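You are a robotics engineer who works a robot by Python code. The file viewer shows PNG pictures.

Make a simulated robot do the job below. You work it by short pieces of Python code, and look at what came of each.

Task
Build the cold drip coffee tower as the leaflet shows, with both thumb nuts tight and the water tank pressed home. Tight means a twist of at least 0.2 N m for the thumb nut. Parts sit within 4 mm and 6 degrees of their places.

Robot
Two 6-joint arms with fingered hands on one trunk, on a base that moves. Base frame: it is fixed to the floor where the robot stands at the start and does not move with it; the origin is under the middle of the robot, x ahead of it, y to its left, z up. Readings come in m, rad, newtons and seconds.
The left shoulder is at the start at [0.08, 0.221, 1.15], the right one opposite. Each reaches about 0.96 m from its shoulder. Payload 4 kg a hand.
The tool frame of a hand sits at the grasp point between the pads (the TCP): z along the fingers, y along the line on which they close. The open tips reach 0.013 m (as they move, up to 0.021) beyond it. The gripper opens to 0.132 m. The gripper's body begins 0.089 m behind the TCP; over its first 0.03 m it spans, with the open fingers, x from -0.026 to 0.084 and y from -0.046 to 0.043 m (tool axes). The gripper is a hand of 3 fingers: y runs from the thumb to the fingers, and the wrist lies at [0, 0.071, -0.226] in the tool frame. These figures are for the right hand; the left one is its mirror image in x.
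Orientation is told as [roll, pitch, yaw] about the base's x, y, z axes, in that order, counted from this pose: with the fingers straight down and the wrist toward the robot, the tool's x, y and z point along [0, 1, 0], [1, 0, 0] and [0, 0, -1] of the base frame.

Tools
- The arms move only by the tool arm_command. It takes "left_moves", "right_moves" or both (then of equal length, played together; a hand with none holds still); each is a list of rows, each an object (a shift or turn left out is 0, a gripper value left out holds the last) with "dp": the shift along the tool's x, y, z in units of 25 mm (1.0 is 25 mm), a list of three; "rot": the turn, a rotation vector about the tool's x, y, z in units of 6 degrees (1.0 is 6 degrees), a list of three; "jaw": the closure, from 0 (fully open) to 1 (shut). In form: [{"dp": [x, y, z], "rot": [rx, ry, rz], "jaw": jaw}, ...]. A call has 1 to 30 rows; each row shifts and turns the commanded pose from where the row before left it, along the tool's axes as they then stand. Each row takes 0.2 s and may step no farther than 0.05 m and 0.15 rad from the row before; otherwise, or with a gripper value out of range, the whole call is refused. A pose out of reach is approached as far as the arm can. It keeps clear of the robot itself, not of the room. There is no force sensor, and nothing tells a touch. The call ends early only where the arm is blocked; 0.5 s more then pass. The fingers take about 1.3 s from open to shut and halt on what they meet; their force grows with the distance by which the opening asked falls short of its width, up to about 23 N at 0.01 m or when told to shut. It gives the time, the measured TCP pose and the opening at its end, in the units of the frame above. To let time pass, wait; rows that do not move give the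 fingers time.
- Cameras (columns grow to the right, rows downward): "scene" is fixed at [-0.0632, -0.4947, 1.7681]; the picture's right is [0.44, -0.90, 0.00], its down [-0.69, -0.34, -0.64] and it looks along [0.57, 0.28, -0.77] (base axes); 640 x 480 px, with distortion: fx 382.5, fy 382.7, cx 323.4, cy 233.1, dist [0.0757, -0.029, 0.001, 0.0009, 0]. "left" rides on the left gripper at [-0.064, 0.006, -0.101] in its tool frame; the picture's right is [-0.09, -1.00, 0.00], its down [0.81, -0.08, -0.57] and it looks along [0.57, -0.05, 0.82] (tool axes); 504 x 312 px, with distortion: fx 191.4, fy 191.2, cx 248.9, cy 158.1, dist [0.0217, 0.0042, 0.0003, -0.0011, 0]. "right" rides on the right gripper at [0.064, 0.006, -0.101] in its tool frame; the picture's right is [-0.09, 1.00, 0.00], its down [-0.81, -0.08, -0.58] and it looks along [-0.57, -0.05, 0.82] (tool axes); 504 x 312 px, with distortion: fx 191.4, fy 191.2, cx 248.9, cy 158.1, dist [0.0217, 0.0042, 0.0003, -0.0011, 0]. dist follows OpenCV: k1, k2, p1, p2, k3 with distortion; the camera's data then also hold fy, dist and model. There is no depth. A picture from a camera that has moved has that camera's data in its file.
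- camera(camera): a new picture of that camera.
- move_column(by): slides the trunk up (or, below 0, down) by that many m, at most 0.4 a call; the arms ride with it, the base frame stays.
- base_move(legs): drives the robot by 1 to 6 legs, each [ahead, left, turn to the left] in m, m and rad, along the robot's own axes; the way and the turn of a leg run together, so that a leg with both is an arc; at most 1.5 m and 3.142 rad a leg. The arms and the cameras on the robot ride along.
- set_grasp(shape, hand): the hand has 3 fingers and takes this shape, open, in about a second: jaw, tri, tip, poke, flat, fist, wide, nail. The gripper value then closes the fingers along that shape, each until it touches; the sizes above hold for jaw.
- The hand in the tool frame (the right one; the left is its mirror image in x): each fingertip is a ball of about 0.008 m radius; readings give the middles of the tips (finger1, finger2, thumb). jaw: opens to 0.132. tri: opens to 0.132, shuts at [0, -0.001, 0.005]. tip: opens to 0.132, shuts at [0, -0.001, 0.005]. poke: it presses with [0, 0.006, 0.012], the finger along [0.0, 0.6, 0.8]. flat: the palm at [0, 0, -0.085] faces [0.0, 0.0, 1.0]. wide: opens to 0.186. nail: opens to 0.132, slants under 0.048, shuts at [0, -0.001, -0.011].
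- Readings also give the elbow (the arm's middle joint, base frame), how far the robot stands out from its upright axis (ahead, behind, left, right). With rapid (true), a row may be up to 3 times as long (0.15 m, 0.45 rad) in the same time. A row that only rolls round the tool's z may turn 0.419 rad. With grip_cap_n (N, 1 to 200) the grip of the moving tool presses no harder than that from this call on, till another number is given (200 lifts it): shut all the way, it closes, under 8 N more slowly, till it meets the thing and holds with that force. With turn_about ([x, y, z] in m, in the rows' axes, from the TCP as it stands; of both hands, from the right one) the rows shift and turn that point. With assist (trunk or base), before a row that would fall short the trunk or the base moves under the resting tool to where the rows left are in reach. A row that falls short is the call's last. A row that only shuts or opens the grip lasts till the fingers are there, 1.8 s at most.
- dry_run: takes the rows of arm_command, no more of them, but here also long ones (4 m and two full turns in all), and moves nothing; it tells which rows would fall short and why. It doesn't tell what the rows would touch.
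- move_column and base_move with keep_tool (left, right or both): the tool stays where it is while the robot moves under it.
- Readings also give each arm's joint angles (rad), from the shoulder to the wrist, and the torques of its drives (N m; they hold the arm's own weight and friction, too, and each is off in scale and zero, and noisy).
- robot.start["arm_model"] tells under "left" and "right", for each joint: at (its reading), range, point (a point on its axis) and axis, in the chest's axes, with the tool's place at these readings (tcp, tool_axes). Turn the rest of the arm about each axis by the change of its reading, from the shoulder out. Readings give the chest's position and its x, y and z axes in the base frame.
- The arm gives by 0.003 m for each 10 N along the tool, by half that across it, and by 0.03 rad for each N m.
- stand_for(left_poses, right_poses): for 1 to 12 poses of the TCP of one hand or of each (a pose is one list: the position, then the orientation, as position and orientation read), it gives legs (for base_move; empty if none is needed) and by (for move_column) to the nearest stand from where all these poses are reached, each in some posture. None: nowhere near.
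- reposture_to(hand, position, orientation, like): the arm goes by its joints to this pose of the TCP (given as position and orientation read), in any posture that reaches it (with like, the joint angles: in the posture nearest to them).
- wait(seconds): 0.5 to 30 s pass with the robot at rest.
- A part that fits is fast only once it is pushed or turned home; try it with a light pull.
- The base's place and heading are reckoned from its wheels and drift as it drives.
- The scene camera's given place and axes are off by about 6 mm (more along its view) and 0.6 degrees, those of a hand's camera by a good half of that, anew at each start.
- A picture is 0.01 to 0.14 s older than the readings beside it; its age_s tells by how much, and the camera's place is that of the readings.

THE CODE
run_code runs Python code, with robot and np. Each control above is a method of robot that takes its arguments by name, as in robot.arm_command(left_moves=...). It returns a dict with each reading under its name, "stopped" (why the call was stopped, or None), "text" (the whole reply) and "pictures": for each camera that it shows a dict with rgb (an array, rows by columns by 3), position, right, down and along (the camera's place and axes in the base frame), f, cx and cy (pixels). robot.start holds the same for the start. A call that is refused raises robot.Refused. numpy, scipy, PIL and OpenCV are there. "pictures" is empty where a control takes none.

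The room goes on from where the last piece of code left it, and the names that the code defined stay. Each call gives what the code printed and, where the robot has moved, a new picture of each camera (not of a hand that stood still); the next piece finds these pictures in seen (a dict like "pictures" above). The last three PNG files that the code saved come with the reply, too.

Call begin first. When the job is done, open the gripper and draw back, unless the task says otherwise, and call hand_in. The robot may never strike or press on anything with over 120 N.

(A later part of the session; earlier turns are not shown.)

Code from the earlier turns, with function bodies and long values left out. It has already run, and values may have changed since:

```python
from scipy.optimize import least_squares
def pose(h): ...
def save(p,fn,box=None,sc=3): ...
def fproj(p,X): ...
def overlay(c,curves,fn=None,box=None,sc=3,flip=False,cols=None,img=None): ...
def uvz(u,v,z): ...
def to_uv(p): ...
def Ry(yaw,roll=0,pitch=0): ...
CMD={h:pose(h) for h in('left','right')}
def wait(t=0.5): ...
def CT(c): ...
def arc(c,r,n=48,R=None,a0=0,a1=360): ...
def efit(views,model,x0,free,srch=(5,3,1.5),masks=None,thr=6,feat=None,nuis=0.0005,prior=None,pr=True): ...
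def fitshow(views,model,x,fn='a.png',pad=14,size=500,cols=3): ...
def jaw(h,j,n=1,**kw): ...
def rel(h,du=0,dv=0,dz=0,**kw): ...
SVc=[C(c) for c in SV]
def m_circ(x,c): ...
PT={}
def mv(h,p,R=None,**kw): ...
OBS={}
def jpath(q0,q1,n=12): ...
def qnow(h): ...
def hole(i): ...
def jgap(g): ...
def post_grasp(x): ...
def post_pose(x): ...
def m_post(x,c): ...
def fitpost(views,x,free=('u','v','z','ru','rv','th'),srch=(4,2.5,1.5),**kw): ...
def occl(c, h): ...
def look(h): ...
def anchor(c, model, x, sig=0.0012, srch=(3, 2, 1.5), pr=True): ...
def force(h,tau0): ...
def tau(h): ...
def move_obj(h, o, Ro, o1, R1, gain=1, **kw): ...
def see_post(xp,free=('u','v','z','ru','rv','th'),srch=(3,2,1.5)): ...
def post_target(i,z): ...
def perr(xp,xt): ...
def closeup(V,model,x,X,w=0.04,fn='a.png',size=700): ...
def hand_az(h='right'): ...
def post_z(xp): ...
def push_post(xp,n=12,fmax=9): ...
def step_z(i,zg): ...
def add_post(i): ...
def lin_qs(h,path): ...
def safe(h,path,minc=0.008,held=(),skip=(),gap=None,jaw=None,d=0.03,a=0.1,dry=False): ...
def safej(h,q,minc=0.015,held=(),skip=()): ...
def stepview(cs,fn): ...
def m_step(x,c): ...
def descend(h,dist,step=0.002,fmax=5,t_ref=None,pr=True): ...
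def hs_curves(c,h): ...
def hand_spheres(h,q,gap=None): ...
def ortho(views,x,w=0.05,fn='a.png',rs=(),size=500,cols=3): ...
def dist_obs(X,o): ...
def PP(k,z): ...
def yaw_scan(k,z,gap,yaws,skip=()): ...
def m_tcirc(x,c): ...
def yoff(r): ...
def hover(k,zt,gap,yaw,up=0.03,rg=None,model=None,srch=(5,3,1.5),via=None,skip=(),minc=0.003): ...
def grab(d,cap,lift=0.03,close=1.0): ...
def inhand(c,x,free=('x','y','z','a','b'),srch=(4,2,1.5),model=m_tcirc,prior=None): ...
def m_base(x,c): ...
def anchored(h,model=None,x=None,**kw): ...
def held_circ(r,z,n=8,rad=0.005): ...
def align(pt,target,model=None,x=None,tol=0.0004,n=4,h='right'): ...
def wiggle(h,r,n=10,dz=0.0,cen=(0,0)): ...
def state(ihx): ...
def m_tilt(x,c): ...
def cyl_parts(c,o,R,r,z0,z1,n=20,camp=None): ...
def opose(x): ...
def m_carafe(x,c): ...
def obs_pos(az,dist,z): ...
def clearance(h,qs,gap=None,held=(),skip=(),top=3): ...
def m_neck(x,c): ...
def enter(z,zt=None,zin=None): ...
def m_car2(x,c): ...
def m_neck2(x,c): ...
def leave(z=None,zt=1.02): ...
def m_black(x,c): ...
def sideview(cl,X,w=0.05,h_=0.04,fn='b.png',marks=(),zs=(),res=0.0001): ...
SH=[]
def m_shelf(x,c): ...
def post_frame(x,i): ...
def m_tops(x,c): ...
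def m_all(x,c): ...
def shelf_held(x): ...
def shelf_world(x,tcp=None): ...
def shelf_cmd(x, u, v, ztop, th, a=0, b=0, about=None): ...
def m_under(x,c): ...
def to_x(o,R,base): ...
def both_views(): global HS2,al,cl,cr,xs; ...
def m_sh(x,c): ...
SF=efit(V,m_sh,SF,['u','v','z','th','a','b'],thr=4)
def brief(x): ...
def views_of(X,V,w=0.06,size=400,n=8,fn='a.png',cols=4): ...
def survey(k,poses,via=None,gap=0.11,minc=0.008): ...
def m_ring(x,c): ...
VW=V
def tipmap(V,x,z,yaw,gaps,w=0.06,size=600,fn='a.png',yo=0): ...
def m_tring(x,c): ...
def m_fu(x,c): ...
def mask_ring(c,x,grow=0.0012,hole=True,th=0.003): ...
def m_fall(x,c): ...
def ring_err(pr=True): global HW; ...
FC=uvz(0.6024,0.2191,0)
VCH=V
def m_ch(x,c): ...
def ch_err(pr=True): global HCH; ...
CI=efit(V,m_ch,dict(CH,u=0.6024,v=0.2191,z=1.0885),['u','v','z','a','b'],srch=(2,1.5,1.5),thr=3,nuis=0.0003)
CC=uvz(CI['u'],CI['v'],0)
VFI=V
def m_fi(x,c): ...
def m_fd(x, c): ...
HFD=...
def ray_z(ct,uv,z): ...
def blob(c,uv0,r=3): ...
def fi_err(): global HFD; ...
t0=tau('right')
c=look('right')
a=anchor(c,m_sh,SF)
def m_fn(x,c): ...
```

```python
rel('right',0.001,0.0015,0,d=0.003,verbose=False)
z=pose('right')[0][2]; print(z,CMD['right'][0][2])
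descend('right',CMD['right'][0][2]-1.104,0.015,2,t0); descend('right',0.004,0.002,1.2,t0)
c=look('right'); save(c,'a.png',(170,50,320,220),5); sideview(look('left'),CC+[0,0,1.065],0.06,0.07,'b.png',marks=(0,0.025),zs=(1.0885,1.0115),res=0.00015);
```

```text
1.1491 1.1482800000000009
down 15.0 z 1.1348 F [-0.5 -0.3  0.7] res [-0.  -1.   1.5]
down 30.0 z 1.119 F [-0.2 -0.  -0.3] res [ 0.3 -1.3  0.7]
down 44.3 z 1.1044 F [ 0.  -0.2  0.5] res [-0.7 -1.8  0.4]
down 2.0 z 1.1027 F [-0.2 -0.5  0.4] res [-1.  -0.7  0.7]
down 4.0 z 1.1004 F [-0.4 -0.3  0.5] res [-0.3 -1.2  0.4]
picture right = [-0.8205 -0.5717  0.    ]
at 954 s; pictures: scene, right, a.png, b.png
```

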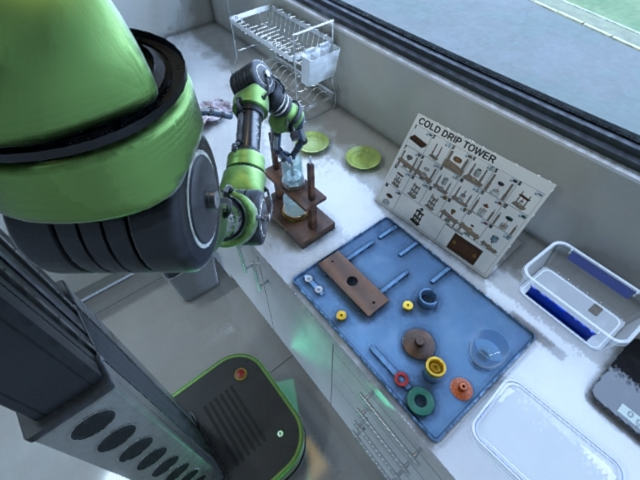

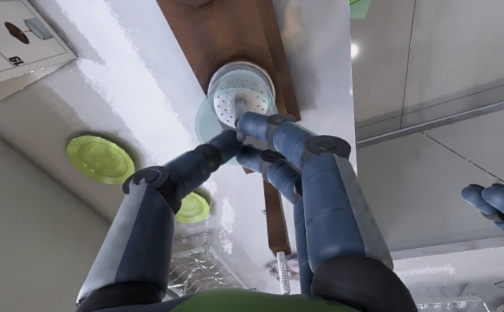

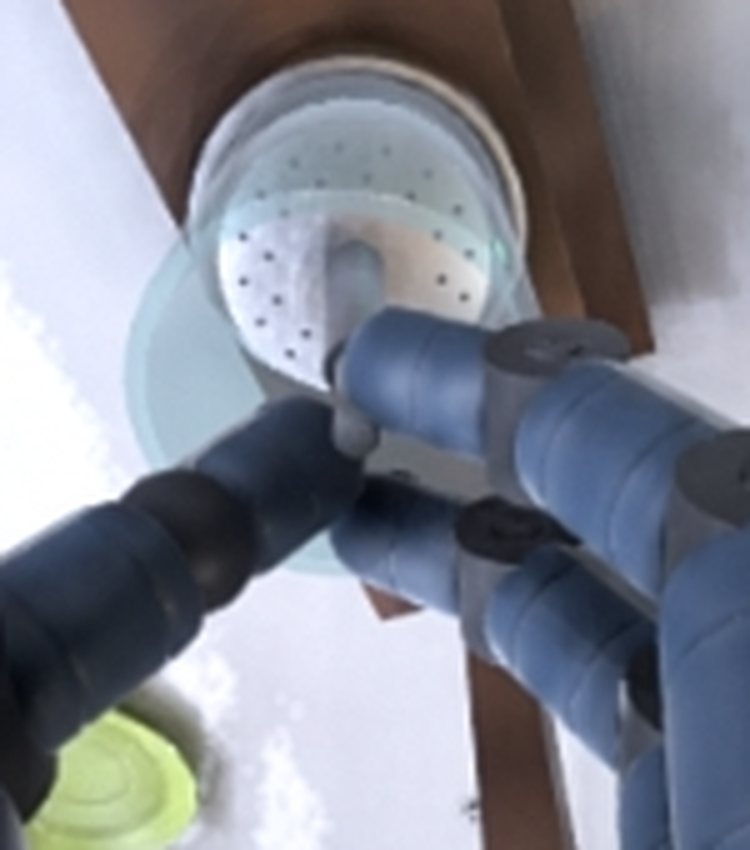

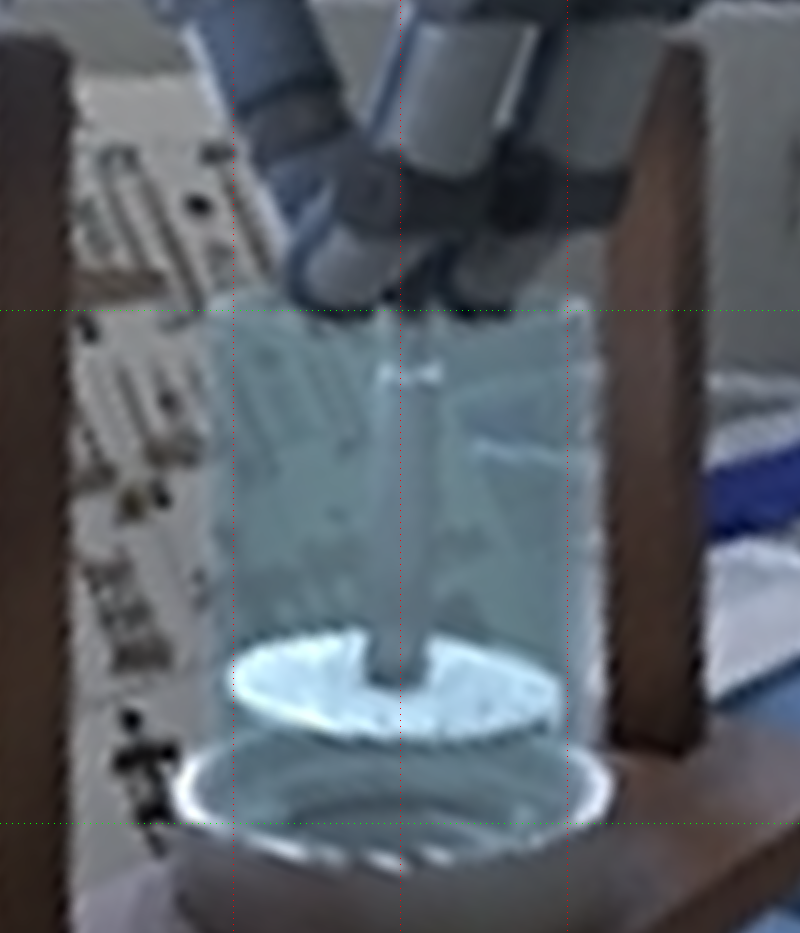

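```python
descend('right',0.002,0.002,1.2,t0)
jaw('right',jgap(0.006),3); wait(0.5)
rel('right',0,0,0.025,d=0.008,verbose=False); jaw('right',jgap(0.09),1); wait(0.5); V=[anchored('right',m_sh,SF)]
sideview(look('left'),CC+[0,0,1.05],0.06,0.06,'b.png',marks=(0,0.025),zs=(1.0885,1.0115),res=0.00015)
mv('right',CC+uvz(0.01,0.02,1.135),Ry(150),d=0.015,verbose=False); wait(0.6); V.append(anchored('right',m_sh,SF))
mv('right',CC+uvz(-0.035,0.0,1.125),Ry(150),d=0.015,verbose=False); wait(0.6); V.append(anchored('right',m_sh,SF))
FIN=efit(V,m_fi,dict(u=CI['u'],v=CI['v'],z=1.0145,a=0,b=0),['u','v','z','a','b'],srch=(2,1.5,1.5),thr=3,nuis=0.0003); fitshow(V,m_fi,FIN,'a.png',size=600,pad=20); VFN=V
```

```text
down 2.0 z 1.0975 F [ 0.1 -0.2 -0.4] res [ 1.  -1.3 -0.5]
gap 0.0052 [[0.0119, 0.0111, 0.0054], [-0.0117, 0.0104, 0.0049], [-0.0003, -0.0117, 0.0044]]
gap 0.0883 [[0.0126, 0.0527, 0.0051], [-0.0121, 0.0536, 0.0053], [-0.0002, -0.0542, 0.0038]]
anchor right [ 0.9 -0.7 -0.1]
picture right = [-0.8205 -0.5717  0.    ]
anchor right [ 0.9 -0.3  0.1]
anchor right [-0.2 -0.2 -0.5]
{'u': 0.6016, 'v': 0.2172, 'z': 1.0191, 'a': 0.0079, 'b': 0.0018} n [76, 73, 76] mad [0.26, 0.25, 0.34]
at 964 s; pictures: scene, right, b.png, a.png
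```

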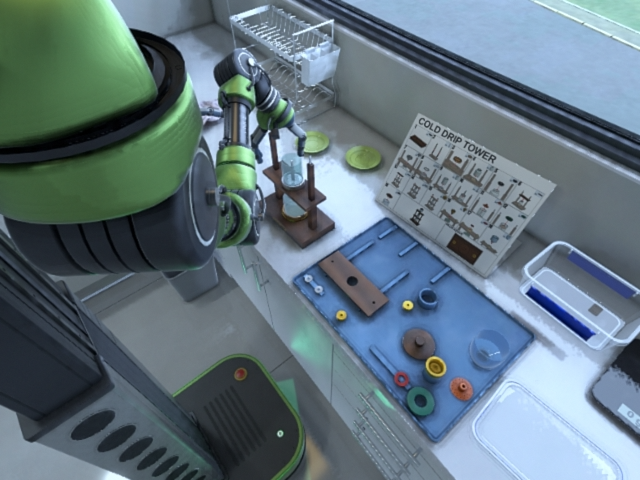

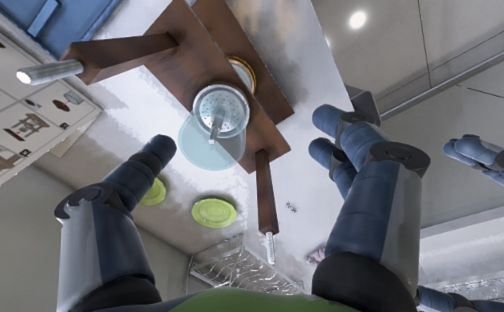

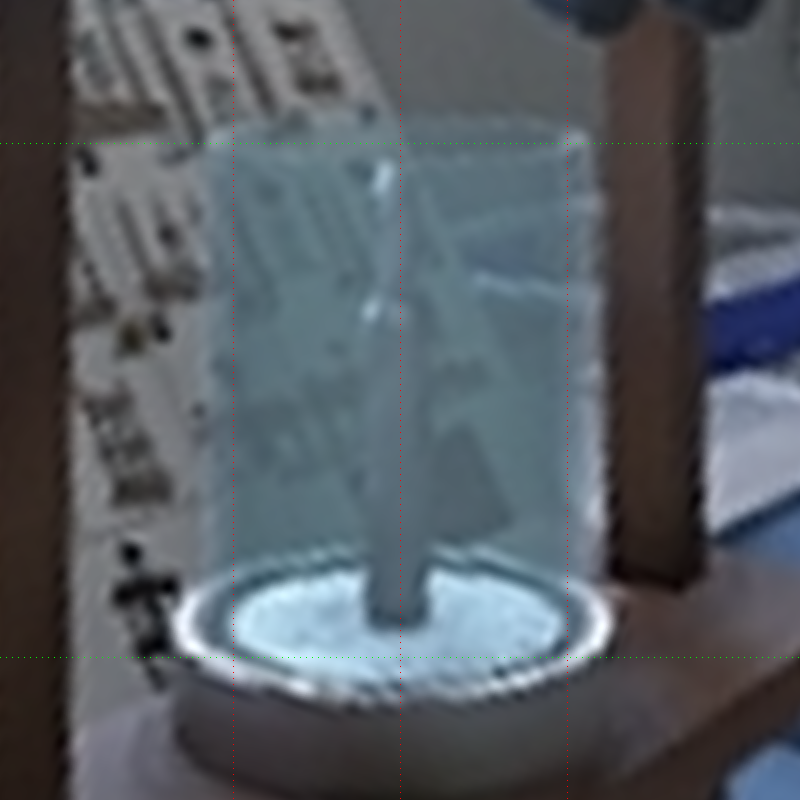

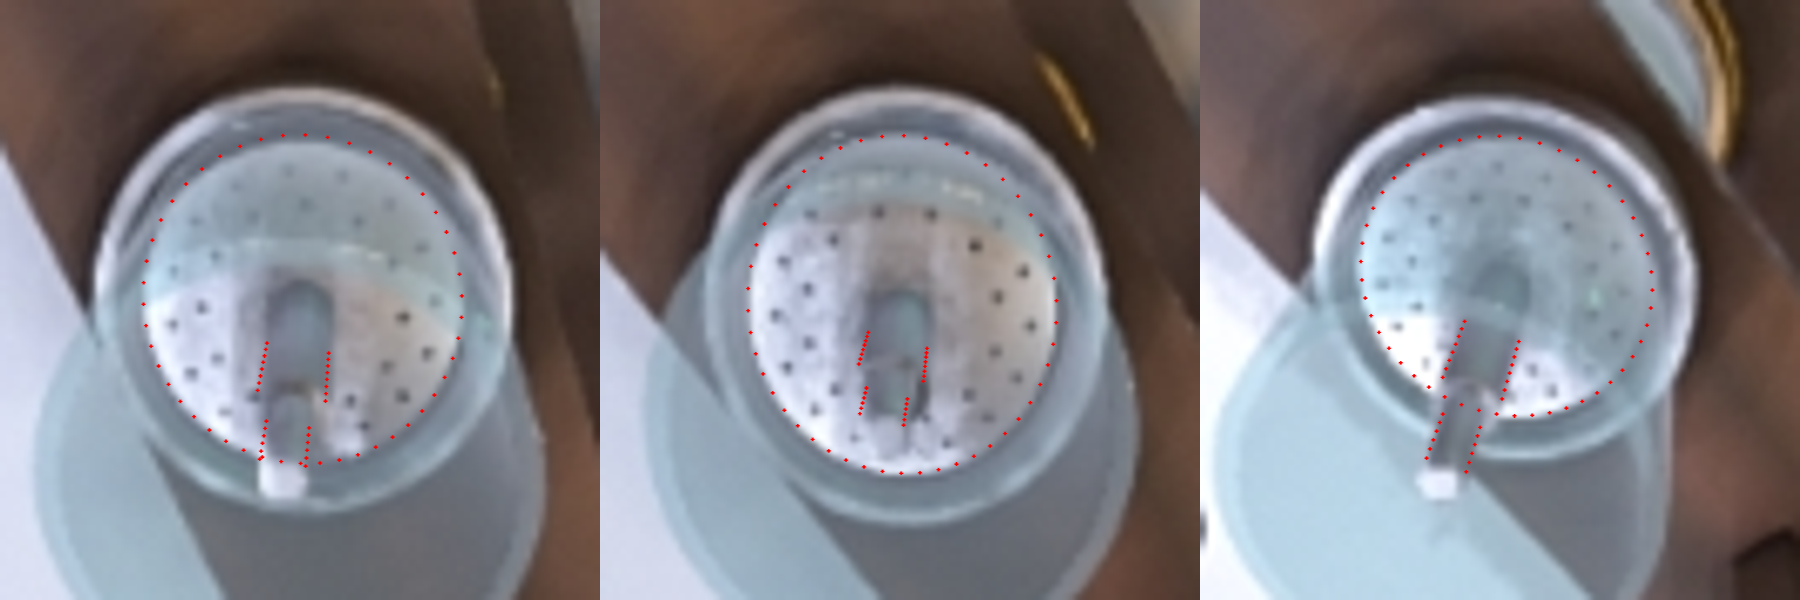

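```python
F2=efit(VFN,m_circ,dict(u=0.6026,v=0.2188,z=1.0155,r=0.025),['u','v','z'],srch=(1.5,1.5),thr=3,nuis=0.0002); fitshow(VFN,m_circ,F2,'c.png',size=500,pad=20)
obs=[]
for c in(VFN[0],VFN[2]):
    uv=fproj(c,uvz(F2['u'],F2['v'],1.0835))[0]; 
    uv=blob(c,uv,3); uv=blob(c,uv,3); obs.append((c,uv))
r=least_squares(lambda X:np.concatenate([fproj(c,X)[0]-uv for c,uv in obs]),uvz(F2['u'],F2['v'],1.0835),x_scale=0.001); print(to_uv(r.x),r.fun)
views_of(PP('orange',0.865),SVc+SH+VW+VCH+VFI,0.04,n=8)
yaw_scan('orange',0.875,0.03,range(60,161,10))
```

```text
{'u': 0.6019, 'v': 0.2178, 'z': 1.0173} n [46, 47, 48] mad [0.17, 0.13, 0.46]
[0.6037 0.2169 1.0854] [ 0.0987  0.3777 -0.213  -0.3872]
60 ok 0.49 [('t_hub', 'tip', 0.007), ('t_tank', 'knuckle', 0.012), ('t_valve', 'dip', 0.012)]
70 ok 0.59 [('t_valve', 'dip', 0.005), ('t_hub', 'tip', 0.007), ('t_tank', 'knuckle', 0.021)]
80 ok 0.69 [('t_valve', 'fing', -0.002), ('t_hub', 'tip', 0.007), ('t_tank', 'dip', 0.029)]
90 ok 0.8 [('t_valve', 'fing', -0.008), ('t_hub', 'tip', 0.007), ('t_tank', 'tip', 0.034)]
100 ok 0.91 [('t_valve', 'fing', -0.011), ('t_hub', 'tip', 0.007), ('t_tank', 'tip', 0.039)]
110 ok 0.87 [('t_valve', 'fing', -0.008), ('t_hub', 'tip', 0.007), ('t_green', 'dip', 0.037)]
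120 ok 0.66 [('t_valve', 'fing', -0.009), ('t_hub', 'tip', 0.007), ('t_green', 'dip', 0.032)]
130 ok 0.42 [('t_valve', 'fing', -0.011), ('t_hub', 'tip', 0.007), ('t_tank', 'knuckle', 0.03)]
140 ok 0.15 [('t_valve', 'fing', -0.007), ('t_hub', 'tip', 0.007), ('t_tank', 'knuckle', 0.02)]
150 FAIL 0.0 [('t_valve', 'fing', -0.012), ('t_tank', 'knuckle', 0.004), ('t_hub', 'tip', 0.008)]
160 FAIL 0.0 [('t_valve', 'fing', -0.021), ('t_tank', 'knuckle', -0.017), ('t_hub', 'tip', 0.012)]
at 964 s; pictures: c.png, a.png
```

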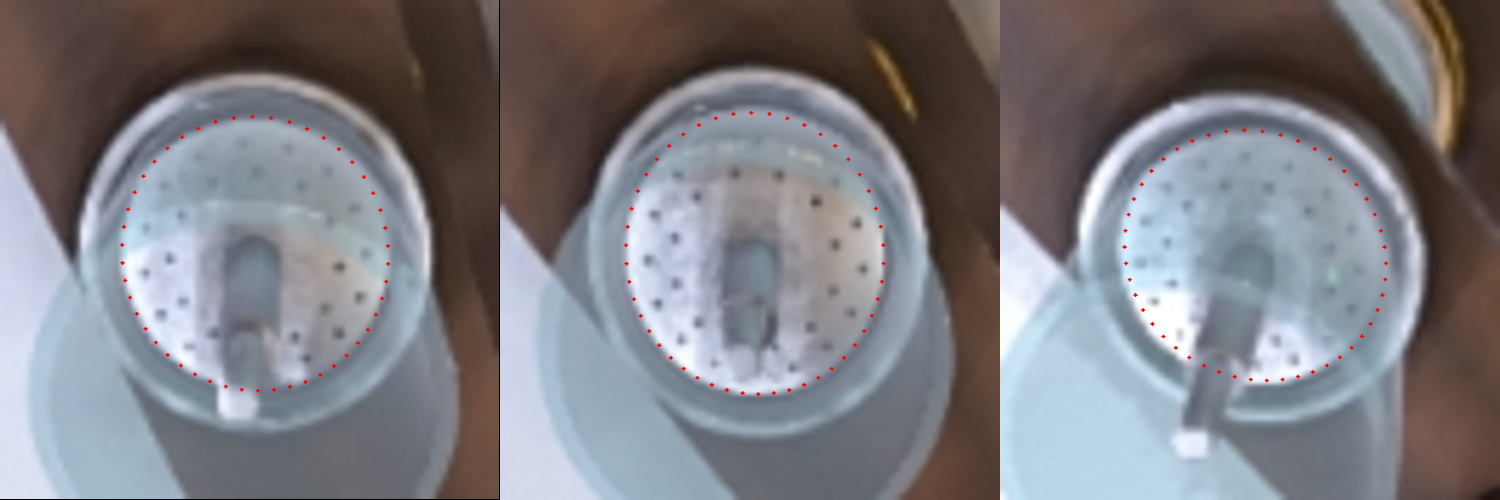

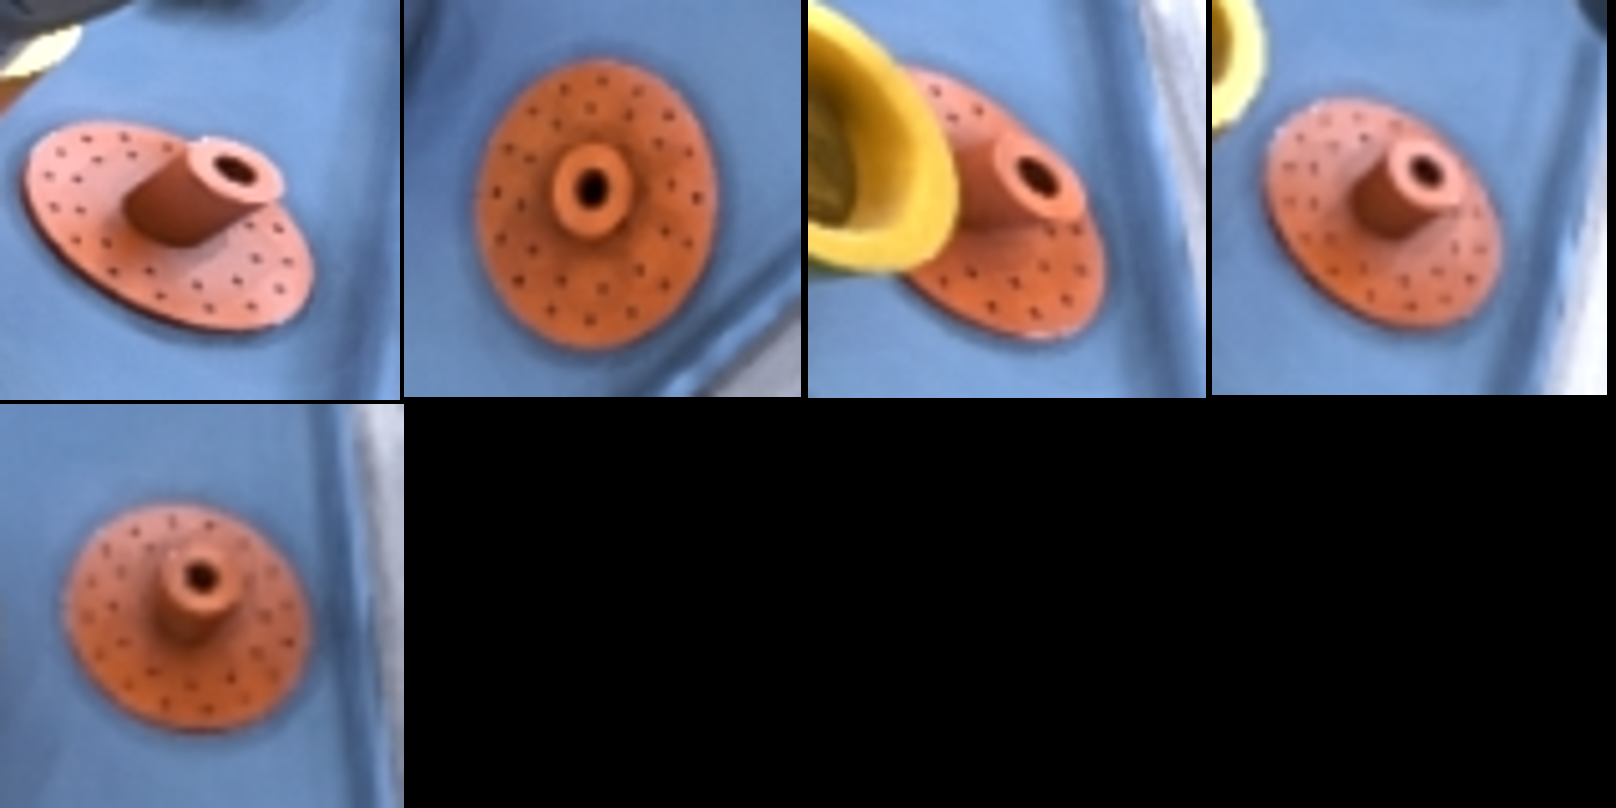

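```python
V=survey('orange',[(-0.02,0.06,0.97,130),(0.0,0.0,0.965,120),(0.0,-0.02,0.95,90),(0,0,0.945,60)],via=[(uvz(0.53,0.219,1.125),Ry(150)),(uvz(0.49,0.2,1.115),Ry(150)),(uvz(0.49,0.03,1.09),Ry(150)),(uvz(0.54,-0.25,1.0),Ry(140))],gap=0.08); VOR=V
def m_or(x,c):
    o,R=opose(x); return [arc(o,x['rhub'],24,R),arc(o,x['ri'],12,R),arc(o+R@[0,0,-x['H']],x['r'],48,R)]
OR=efit(V,m_circ,dict(PT['orange']),['u','v','z','r'],srch=(4,2,1.5),thr=3); OR.pop('_off')
OR=efit(V,m_or,dict(u=OR['u'],v=OR['v'],z=0.873,H=0.873-OR['z'],r=OR['r'],rhub=0.0075,ri=0.003,a=0,b=0),['u','v','z','r','H','rhub','ri'],srch=(3,2,1.5),thr=3); fitshow(V,m_or,OR,'a.png',size=450,cols=4); OR.pop('_off')
VA=efit(V+VW,m_circ,dict(PT['valve']),['u','v','z','r'],srch=(4,2,1.5),thr=3); fitshow(V+VW,m_circ,VA,'c.png',size=400,cols=4,pad=30); VA.pop('_off');
```

```text
[('chamber', 'tip', 0.024), ('postu-1', 'knuckle', 0.037), ('t_tank', 'tip', 0.046)] margin 0.1
r uvz [ 0.5583 -0.3862  0.9664] rpy [ -0.2  -0.1 130.1] gap 0.079 q [ 0.35 -0.04  1.78 -0.36 -1.14 -2.56] res [ 3.   1.4 -3.6] [ 0.2  -0.06  0.1 ]
[('t_tank', 'tip', 0.04), ('t_valve', 'tip', 0.044), ('t_hub', 'tip', 0.081)] margin 0.46
r uvz [ 0.5761 -0.4464  0.9643] rpy [ -0.1  -0.1 120.1] gap 0.079 q [ 0.44  0.08  1.64 -0.41 -1.14 -2.48] res [ 0.7  1.2 -0.7] [ 0.11 -0.07  0.13]
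[('t_valve', 'tip', 0.033), ('t_tank', 'tip', 0.037), ('t_hub', 'tip', 0.066)] margin 0.64
r uvz [ 0.5755 -0.4683  0.949 ] rpy [-0.   0.1 89.8] gap 0.079 q [ 0.43  0.18  1.46 -0.64 -1.36 -1.96] res [ 0.1 -0.7 -1. ] [-0.06  0.   -0.18]
[('t_tank', 'tip', 0.017), ('t_valve', 'tip', 0.03), ('t_hub', 'tip', 0.066)] margin 0.32
r uvz [ 0.5749 -0.4489  0.945 ] rpy [-0.4  0.  60.1] gap 0.079 q [ 0.38  0.26  1.35 -0.7  -1.68 -1.48] res [-0.5 -1.3  0. ] [-0.2  -0.35  0.08]
{'u': 0.5767, 'v': -0.4476, 'z': 0.8578, 'r': 0.0243} n [48, 48, 48, 48] mad [0.06, 0.12, 0.12, 0.11]
{'u': 0.5767, 'v': -0.4476, 'z': 0.8746, 'r': 0.0243, 'H': 0.0169, 'rhub': 0.0074, 'ri': 0.0032} n [84, 84, 84, 84] mad [0.11, 0.11, 0.11, 0.12]
{'u': 0.5481, 'v': -0.3841, 'z': 0.9082, 'r': 0.0218} n [48, 17, 41, 35, 0, 48, 0, 32] mad [0.11, 0.07, 0.11, 0.1, None, 0.12, None, 0.13]
at 977 s; pictures: scene, right, a.png, c.png
```

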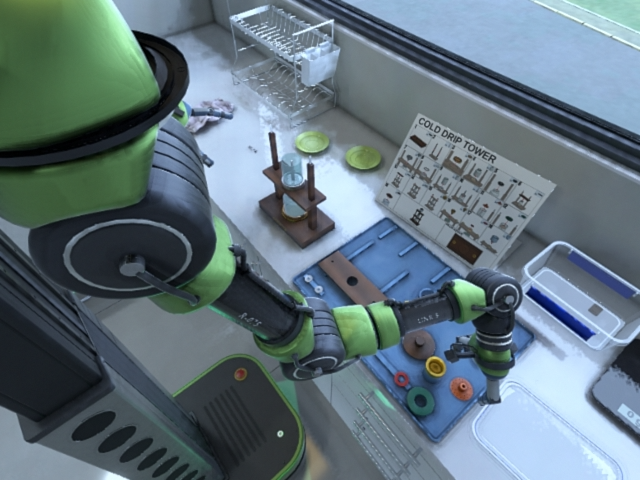

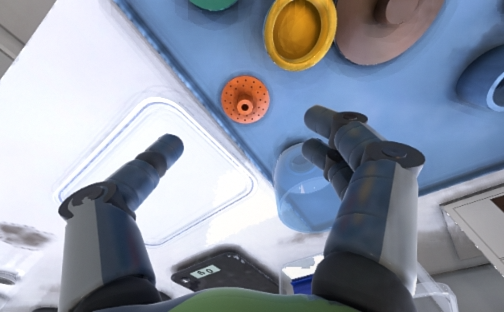

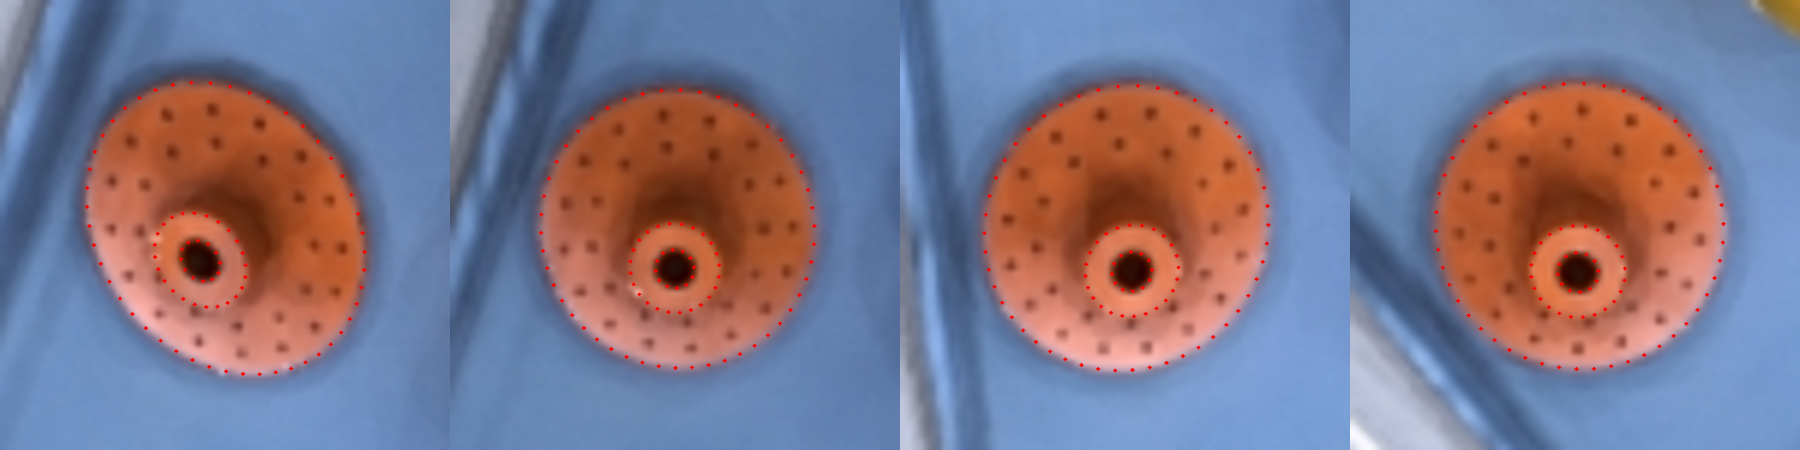

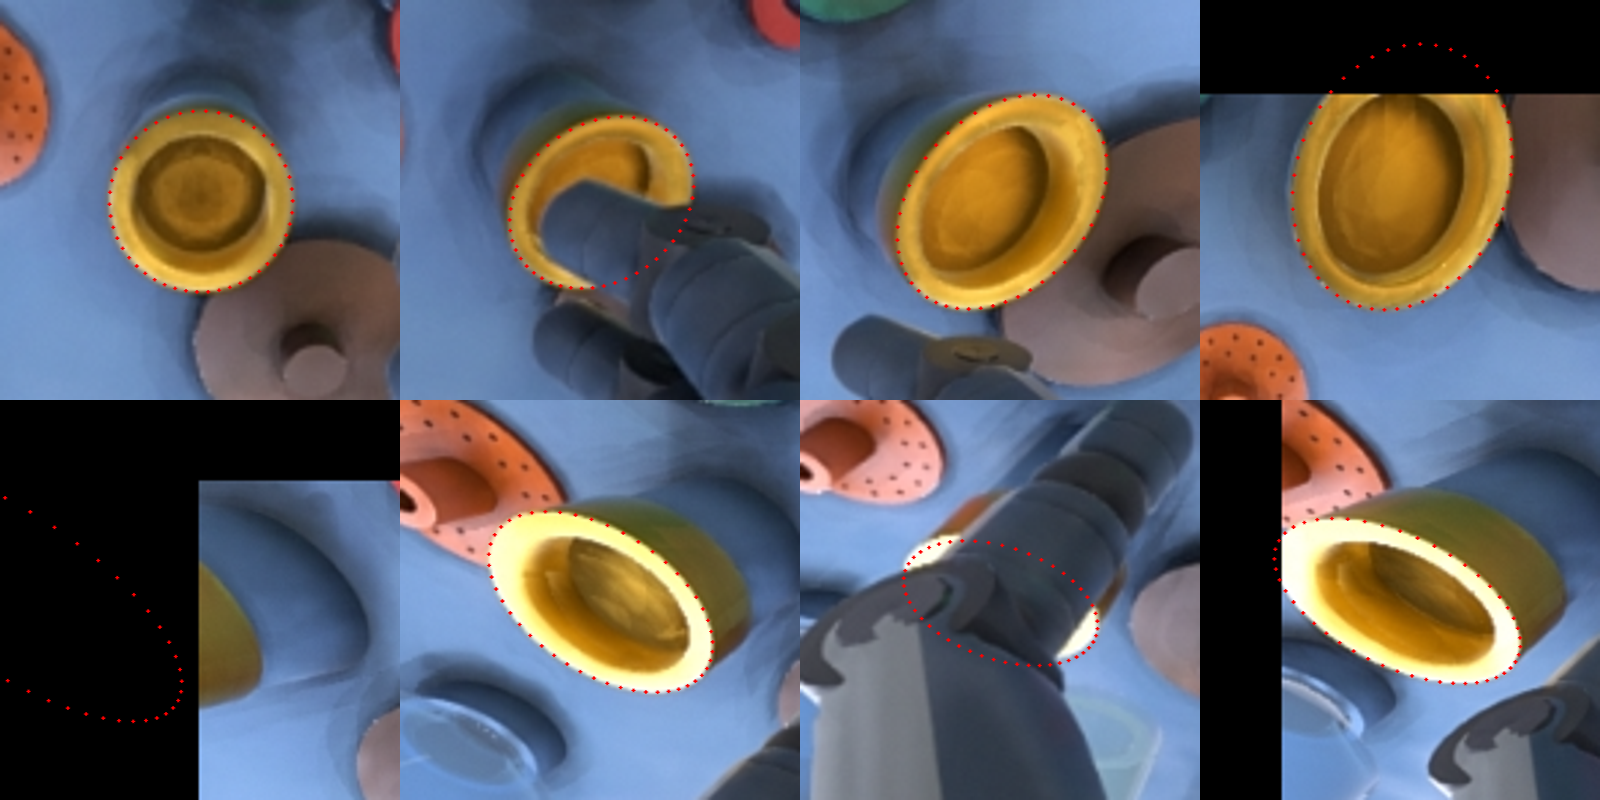

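```python
PT['valve'].update(u=VA['u'],v=VA['v'],z=VA['z']); OBS['t_valve']=('cyl',PP('valve',0),0.022,0.85,0.9085)
PT['orange'].update(u=OR['u'],v=OR['v'],z=OR['z']-OR['H']); OBS['t_hub']=('cyl',PP('orange',0),0.0075,0.85,0.875)
Vt=[c for c in VOR+VCH+VFI+SVc if 15<fproj(c,PP('tank',0.92))[0][0]<490 and 15<fproj(c,PP('tank',0.92))[0][1]<300 and fproj(c,PP('tank',0.92))[1]>0.03 and c['rgb'].shape[0]==312][:8]
fitshow(Vt,m_circ,PT['tank'],'a.png',size=450,cols=4,pad=35); print(brief(PT['tank']))
```

```text
{'u': 0.668, 'v': -0.4345, 'z': 0.9326, 'r': 0.0402}
at 977 s; pictures: a.png
```

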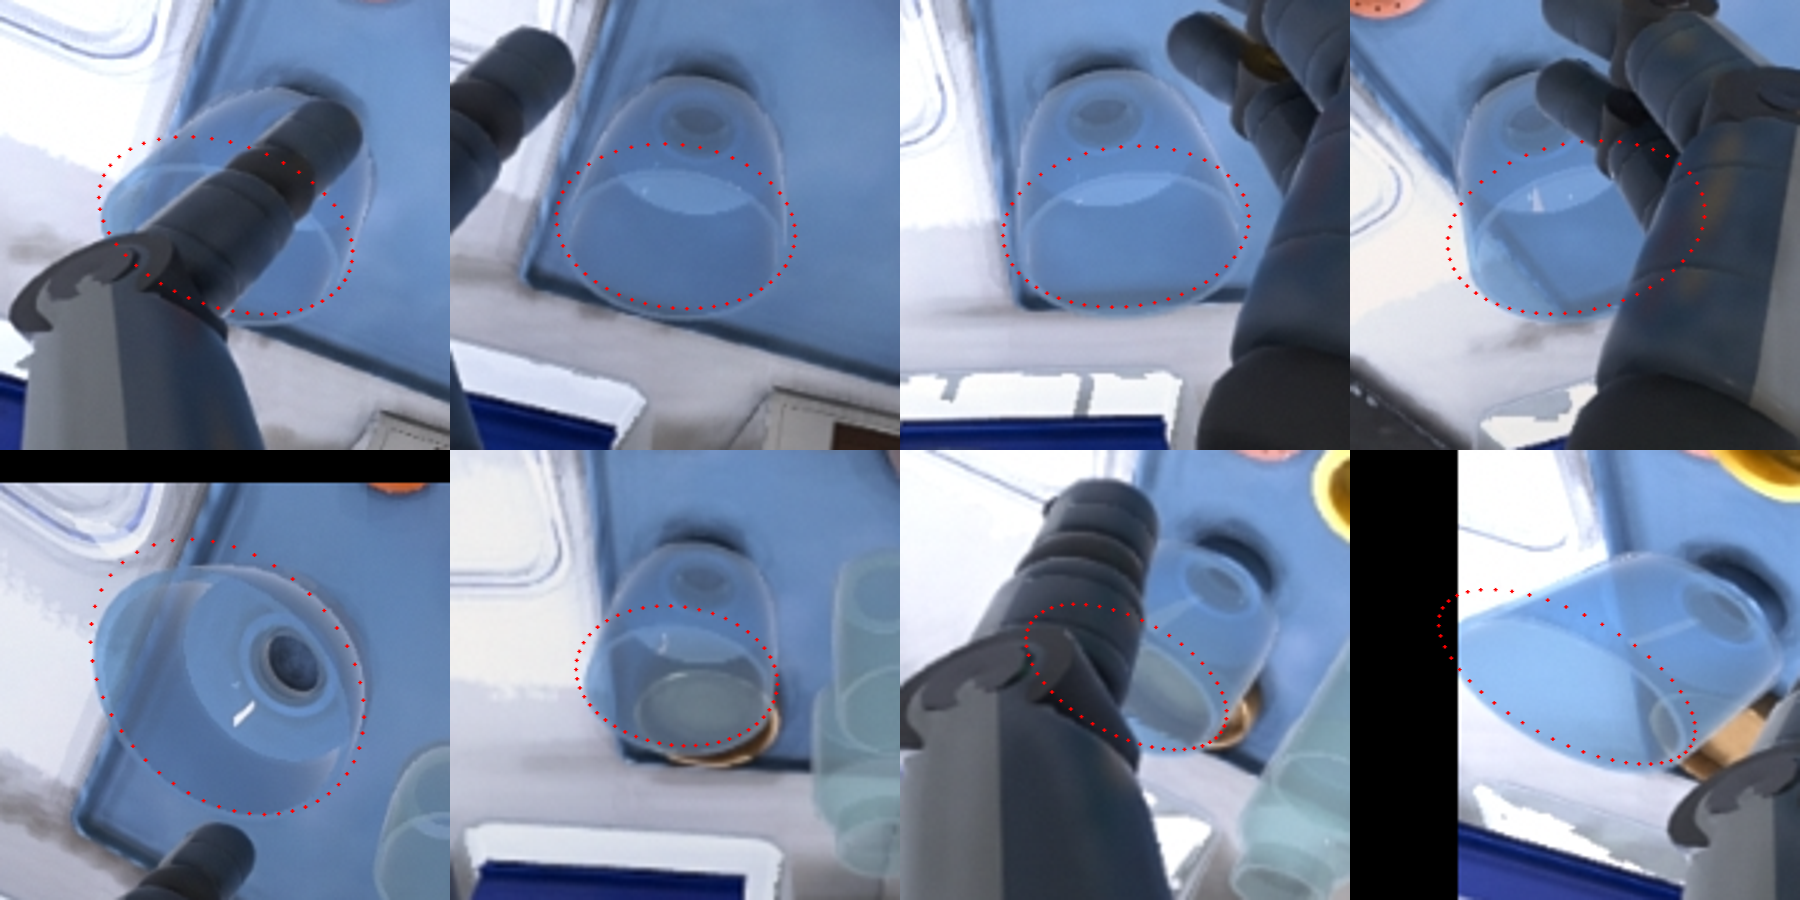

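```python
TK=efit(Vt[:6],m_circ,dict(u=0.679,v=-0.436,z=0.932,r=0.039),['u','v','z','r'],srch=(4,2,1.5,1.5),thr=3); fitshow(Vt[:6],m_circ,TK,'c.png',size=450,cols=3,pad=25); TK.pop('_off')
PT['tank'].update(TK); OBS['t_tank']=('cyl',PP('tank',0),TK['r']+0.001,0.85,TK['z']+0.001)
R=Ry(60); ptO=np.array([0,0.003,0]); zt=OR['z']-0.0055+0.0045
safe('right',[(PP('orange',0.935)-R@ptO,R)],jaw=jgap(0.026),gap=0.05,d=0.01); jaw('right',jgap(0.026),1)
safe('right',[(PP('orange',zt+0.02)-R@ptO,R)],minc=0.004,d=0.01); wait(0.6)
c=look('right'); x2=efit([c],m_or,OR,['u','v','z'],srch=(3,2,1.5),thr=3); fitshow([c],m_or,x2,'a.png',size=600,pad=25)
d=uvz(x2['u'],x2['v'],x2['z']-0.001)-R@ptO-c['tcp'][0]; print(to_uv(d)*1e3)
safe('right',[(CMD['right'][0]+d,R)],dry=True,skip=('t_hub',))
```

```text
{'u': 0.6777, 'v': -0.4341, 'z': 0.9321, 'r': 0.0388} n [16, 42, 32, 19, 25, 47] mad [0.16, 0.54, 0.59, 0.04, 0.5, 0.15]
[('t_valve', 'tip', 0.024), ('t_tank', 'dip', 0.025), ('t_hub', 'tip', 0.052)] margin 0.35
r uvz [ 0.576  -0.4503  0.9339] rpy [ 0.2  0.1 60. ] gap 0.0341 q [ 0.39  0.27  1.3  -0.69 -1.66 -1.47] res [ 0.8 -0.1 -1.1] [0.06 0.23 0.02]
gap 0.0267 [[0.012, 0.0215, 0.0046], [-0.0121, 0.022, 0.0049], [-0.0002, -0.022, 0.0041]]
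[('t_hub', 'tip', 0.012), ('t_valve', 'dip', 0.013), ('t_tank', 'knuckle', 0.019)] margin 0.4
r uvz [ 0.5764 -0.4497  0.8928] rpy [ 0.3 -0.1 60.3] gap 0.0255 q [ 0.39  0.3   1.15 -0.69 -1.56 -1.39] res [ 1.2  0.5 -0.8] [0.19 0.22 0.25]
{'u': 0.5772, 'v': -0.4474, 'z': 0.8735} n [60] mad [0.12]
[ -0.119   -0.2376 -20.4709]
[('t_orange', 'tip', 0.002), ('counter', 'tip', 0.01), ('t_valve', 'dip', 0.013)] margin 0.51
at 981 s; pictures: scene, right, c.png, a.png
```

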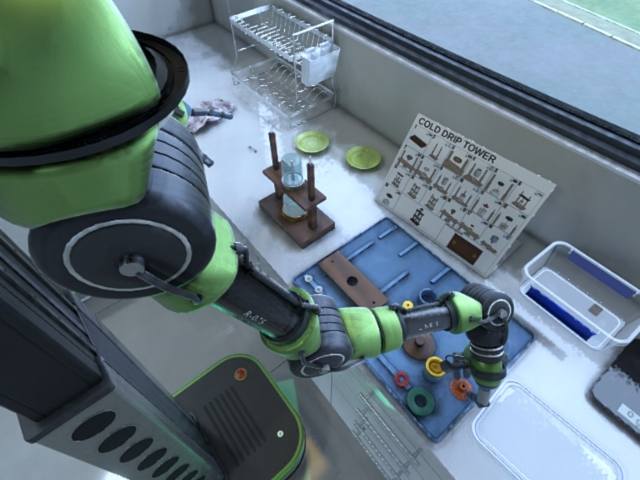

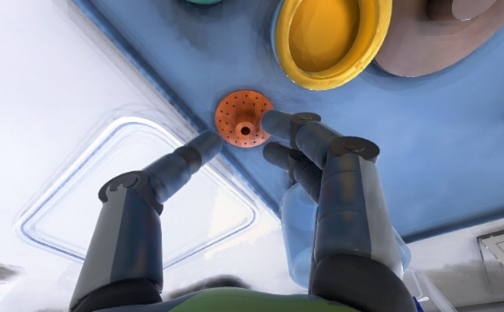

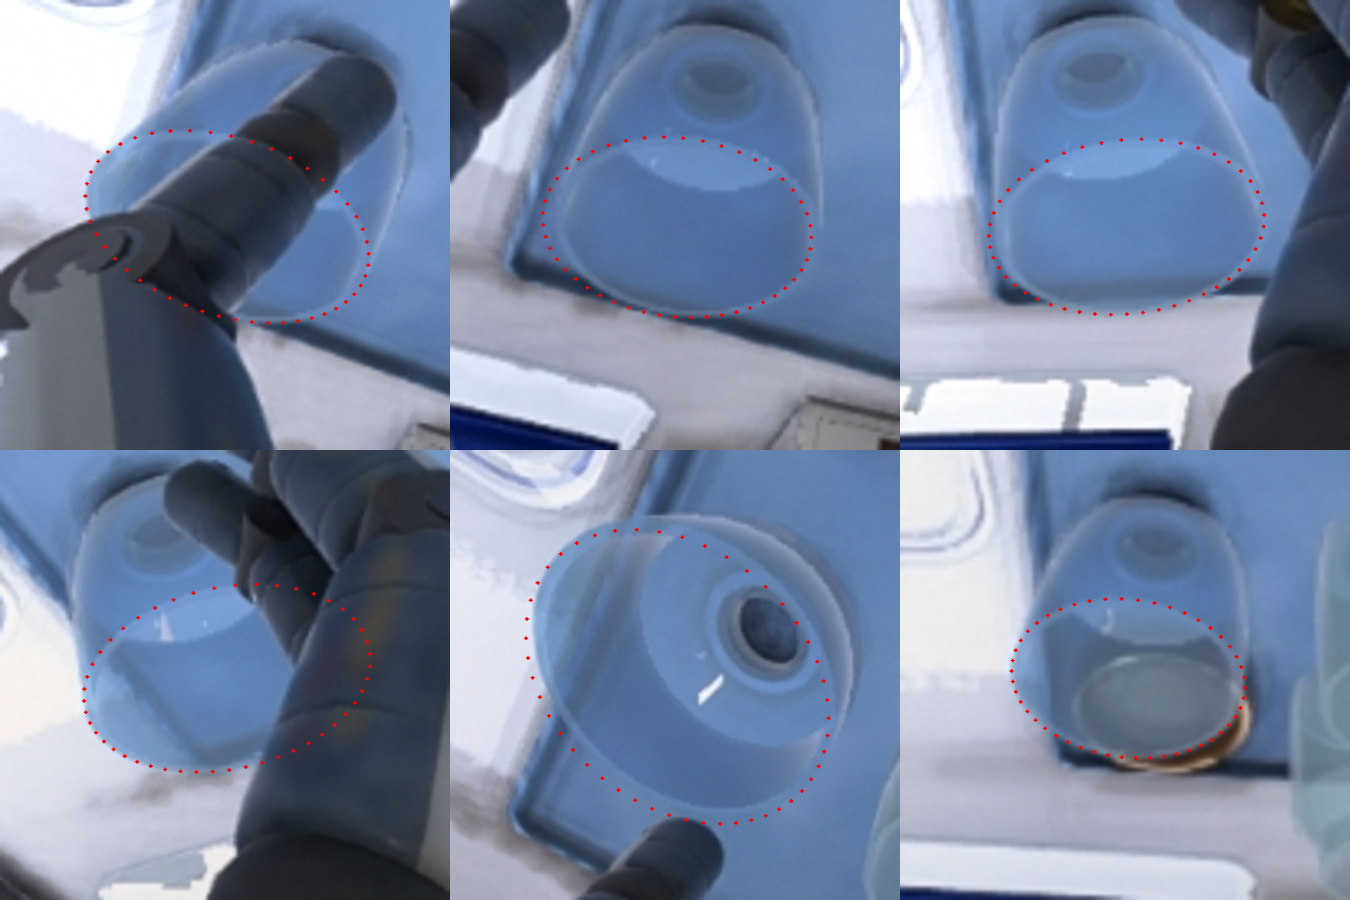

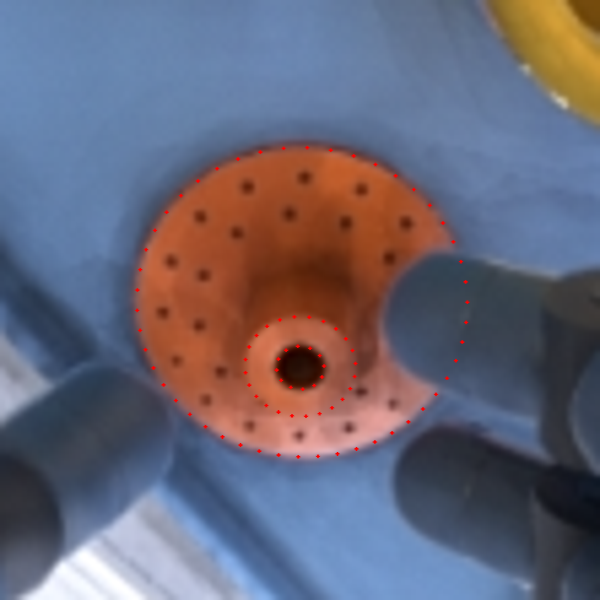

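```python
d[2]+=0.0003
cs=grab(d,4,lift=0.015)
HO=dict(x=0,y=0.003,z=-0.001,a=0,b=0,**{k:OR[k] for k in('r','H','rhub','ri')})
for c in cs: HO=efit([CT(c)],m_or,HO,['x','y','z','a','b'],srch=(3,2,1.5),thr=3)
fitshow([CT(c)],m_or,HO,'c.png',size=600,pad=25)
```

```text
r uvz [ 0.5753 -0.4506  0.8717] rpy [ 0.2  0.1 60.1] gap 0.0255 q [ 0.39  0.31  1.06 -0.69 -1.51 -1.34] res [-0.3 -0.4 -1.4] [-0.04  0.09 -0.02]
gap 0.0055 [[0.0119, 0.011, 0.0043], [-0.0119, 0.0127, 0.0048], [0.0007, -0.0094, 0.0043]]
r uvz [ 0.5758 -0.4497  0.8865] rpy [ 0.2  0.1 60.1] gap 0.0055 q [ 0.39  0.3   1.13 -0.69 -1.55 -1.38] res [ 0.3  0.5 -1.6] [-0.04  0.09 -0.02]
[[0.0119, 0.011, 0.0043], [-0.0119, 0.0127, 0.0048], [0.0007, -0.0094, 0.0043]]
{'x': -0.0009, 'y': 0.0034, 'z': -0.001, 'a': 0.0059, 'b': -0.0019} n [53] mad [0.12]
{'x': -0.0005, 'y': 0.0053, 'z': -0.0017, 'a': 0.0387, 'b': 0.0091} n [19] mad [0.12]
{'x': 0.0011, 'y': 0.0052, 'z': -0.0033, 'a': 0.0148, 'b': -0.0209} n [20] mad [0.08]
at 987 s; pictures: scene, right, b.png, c.png
```

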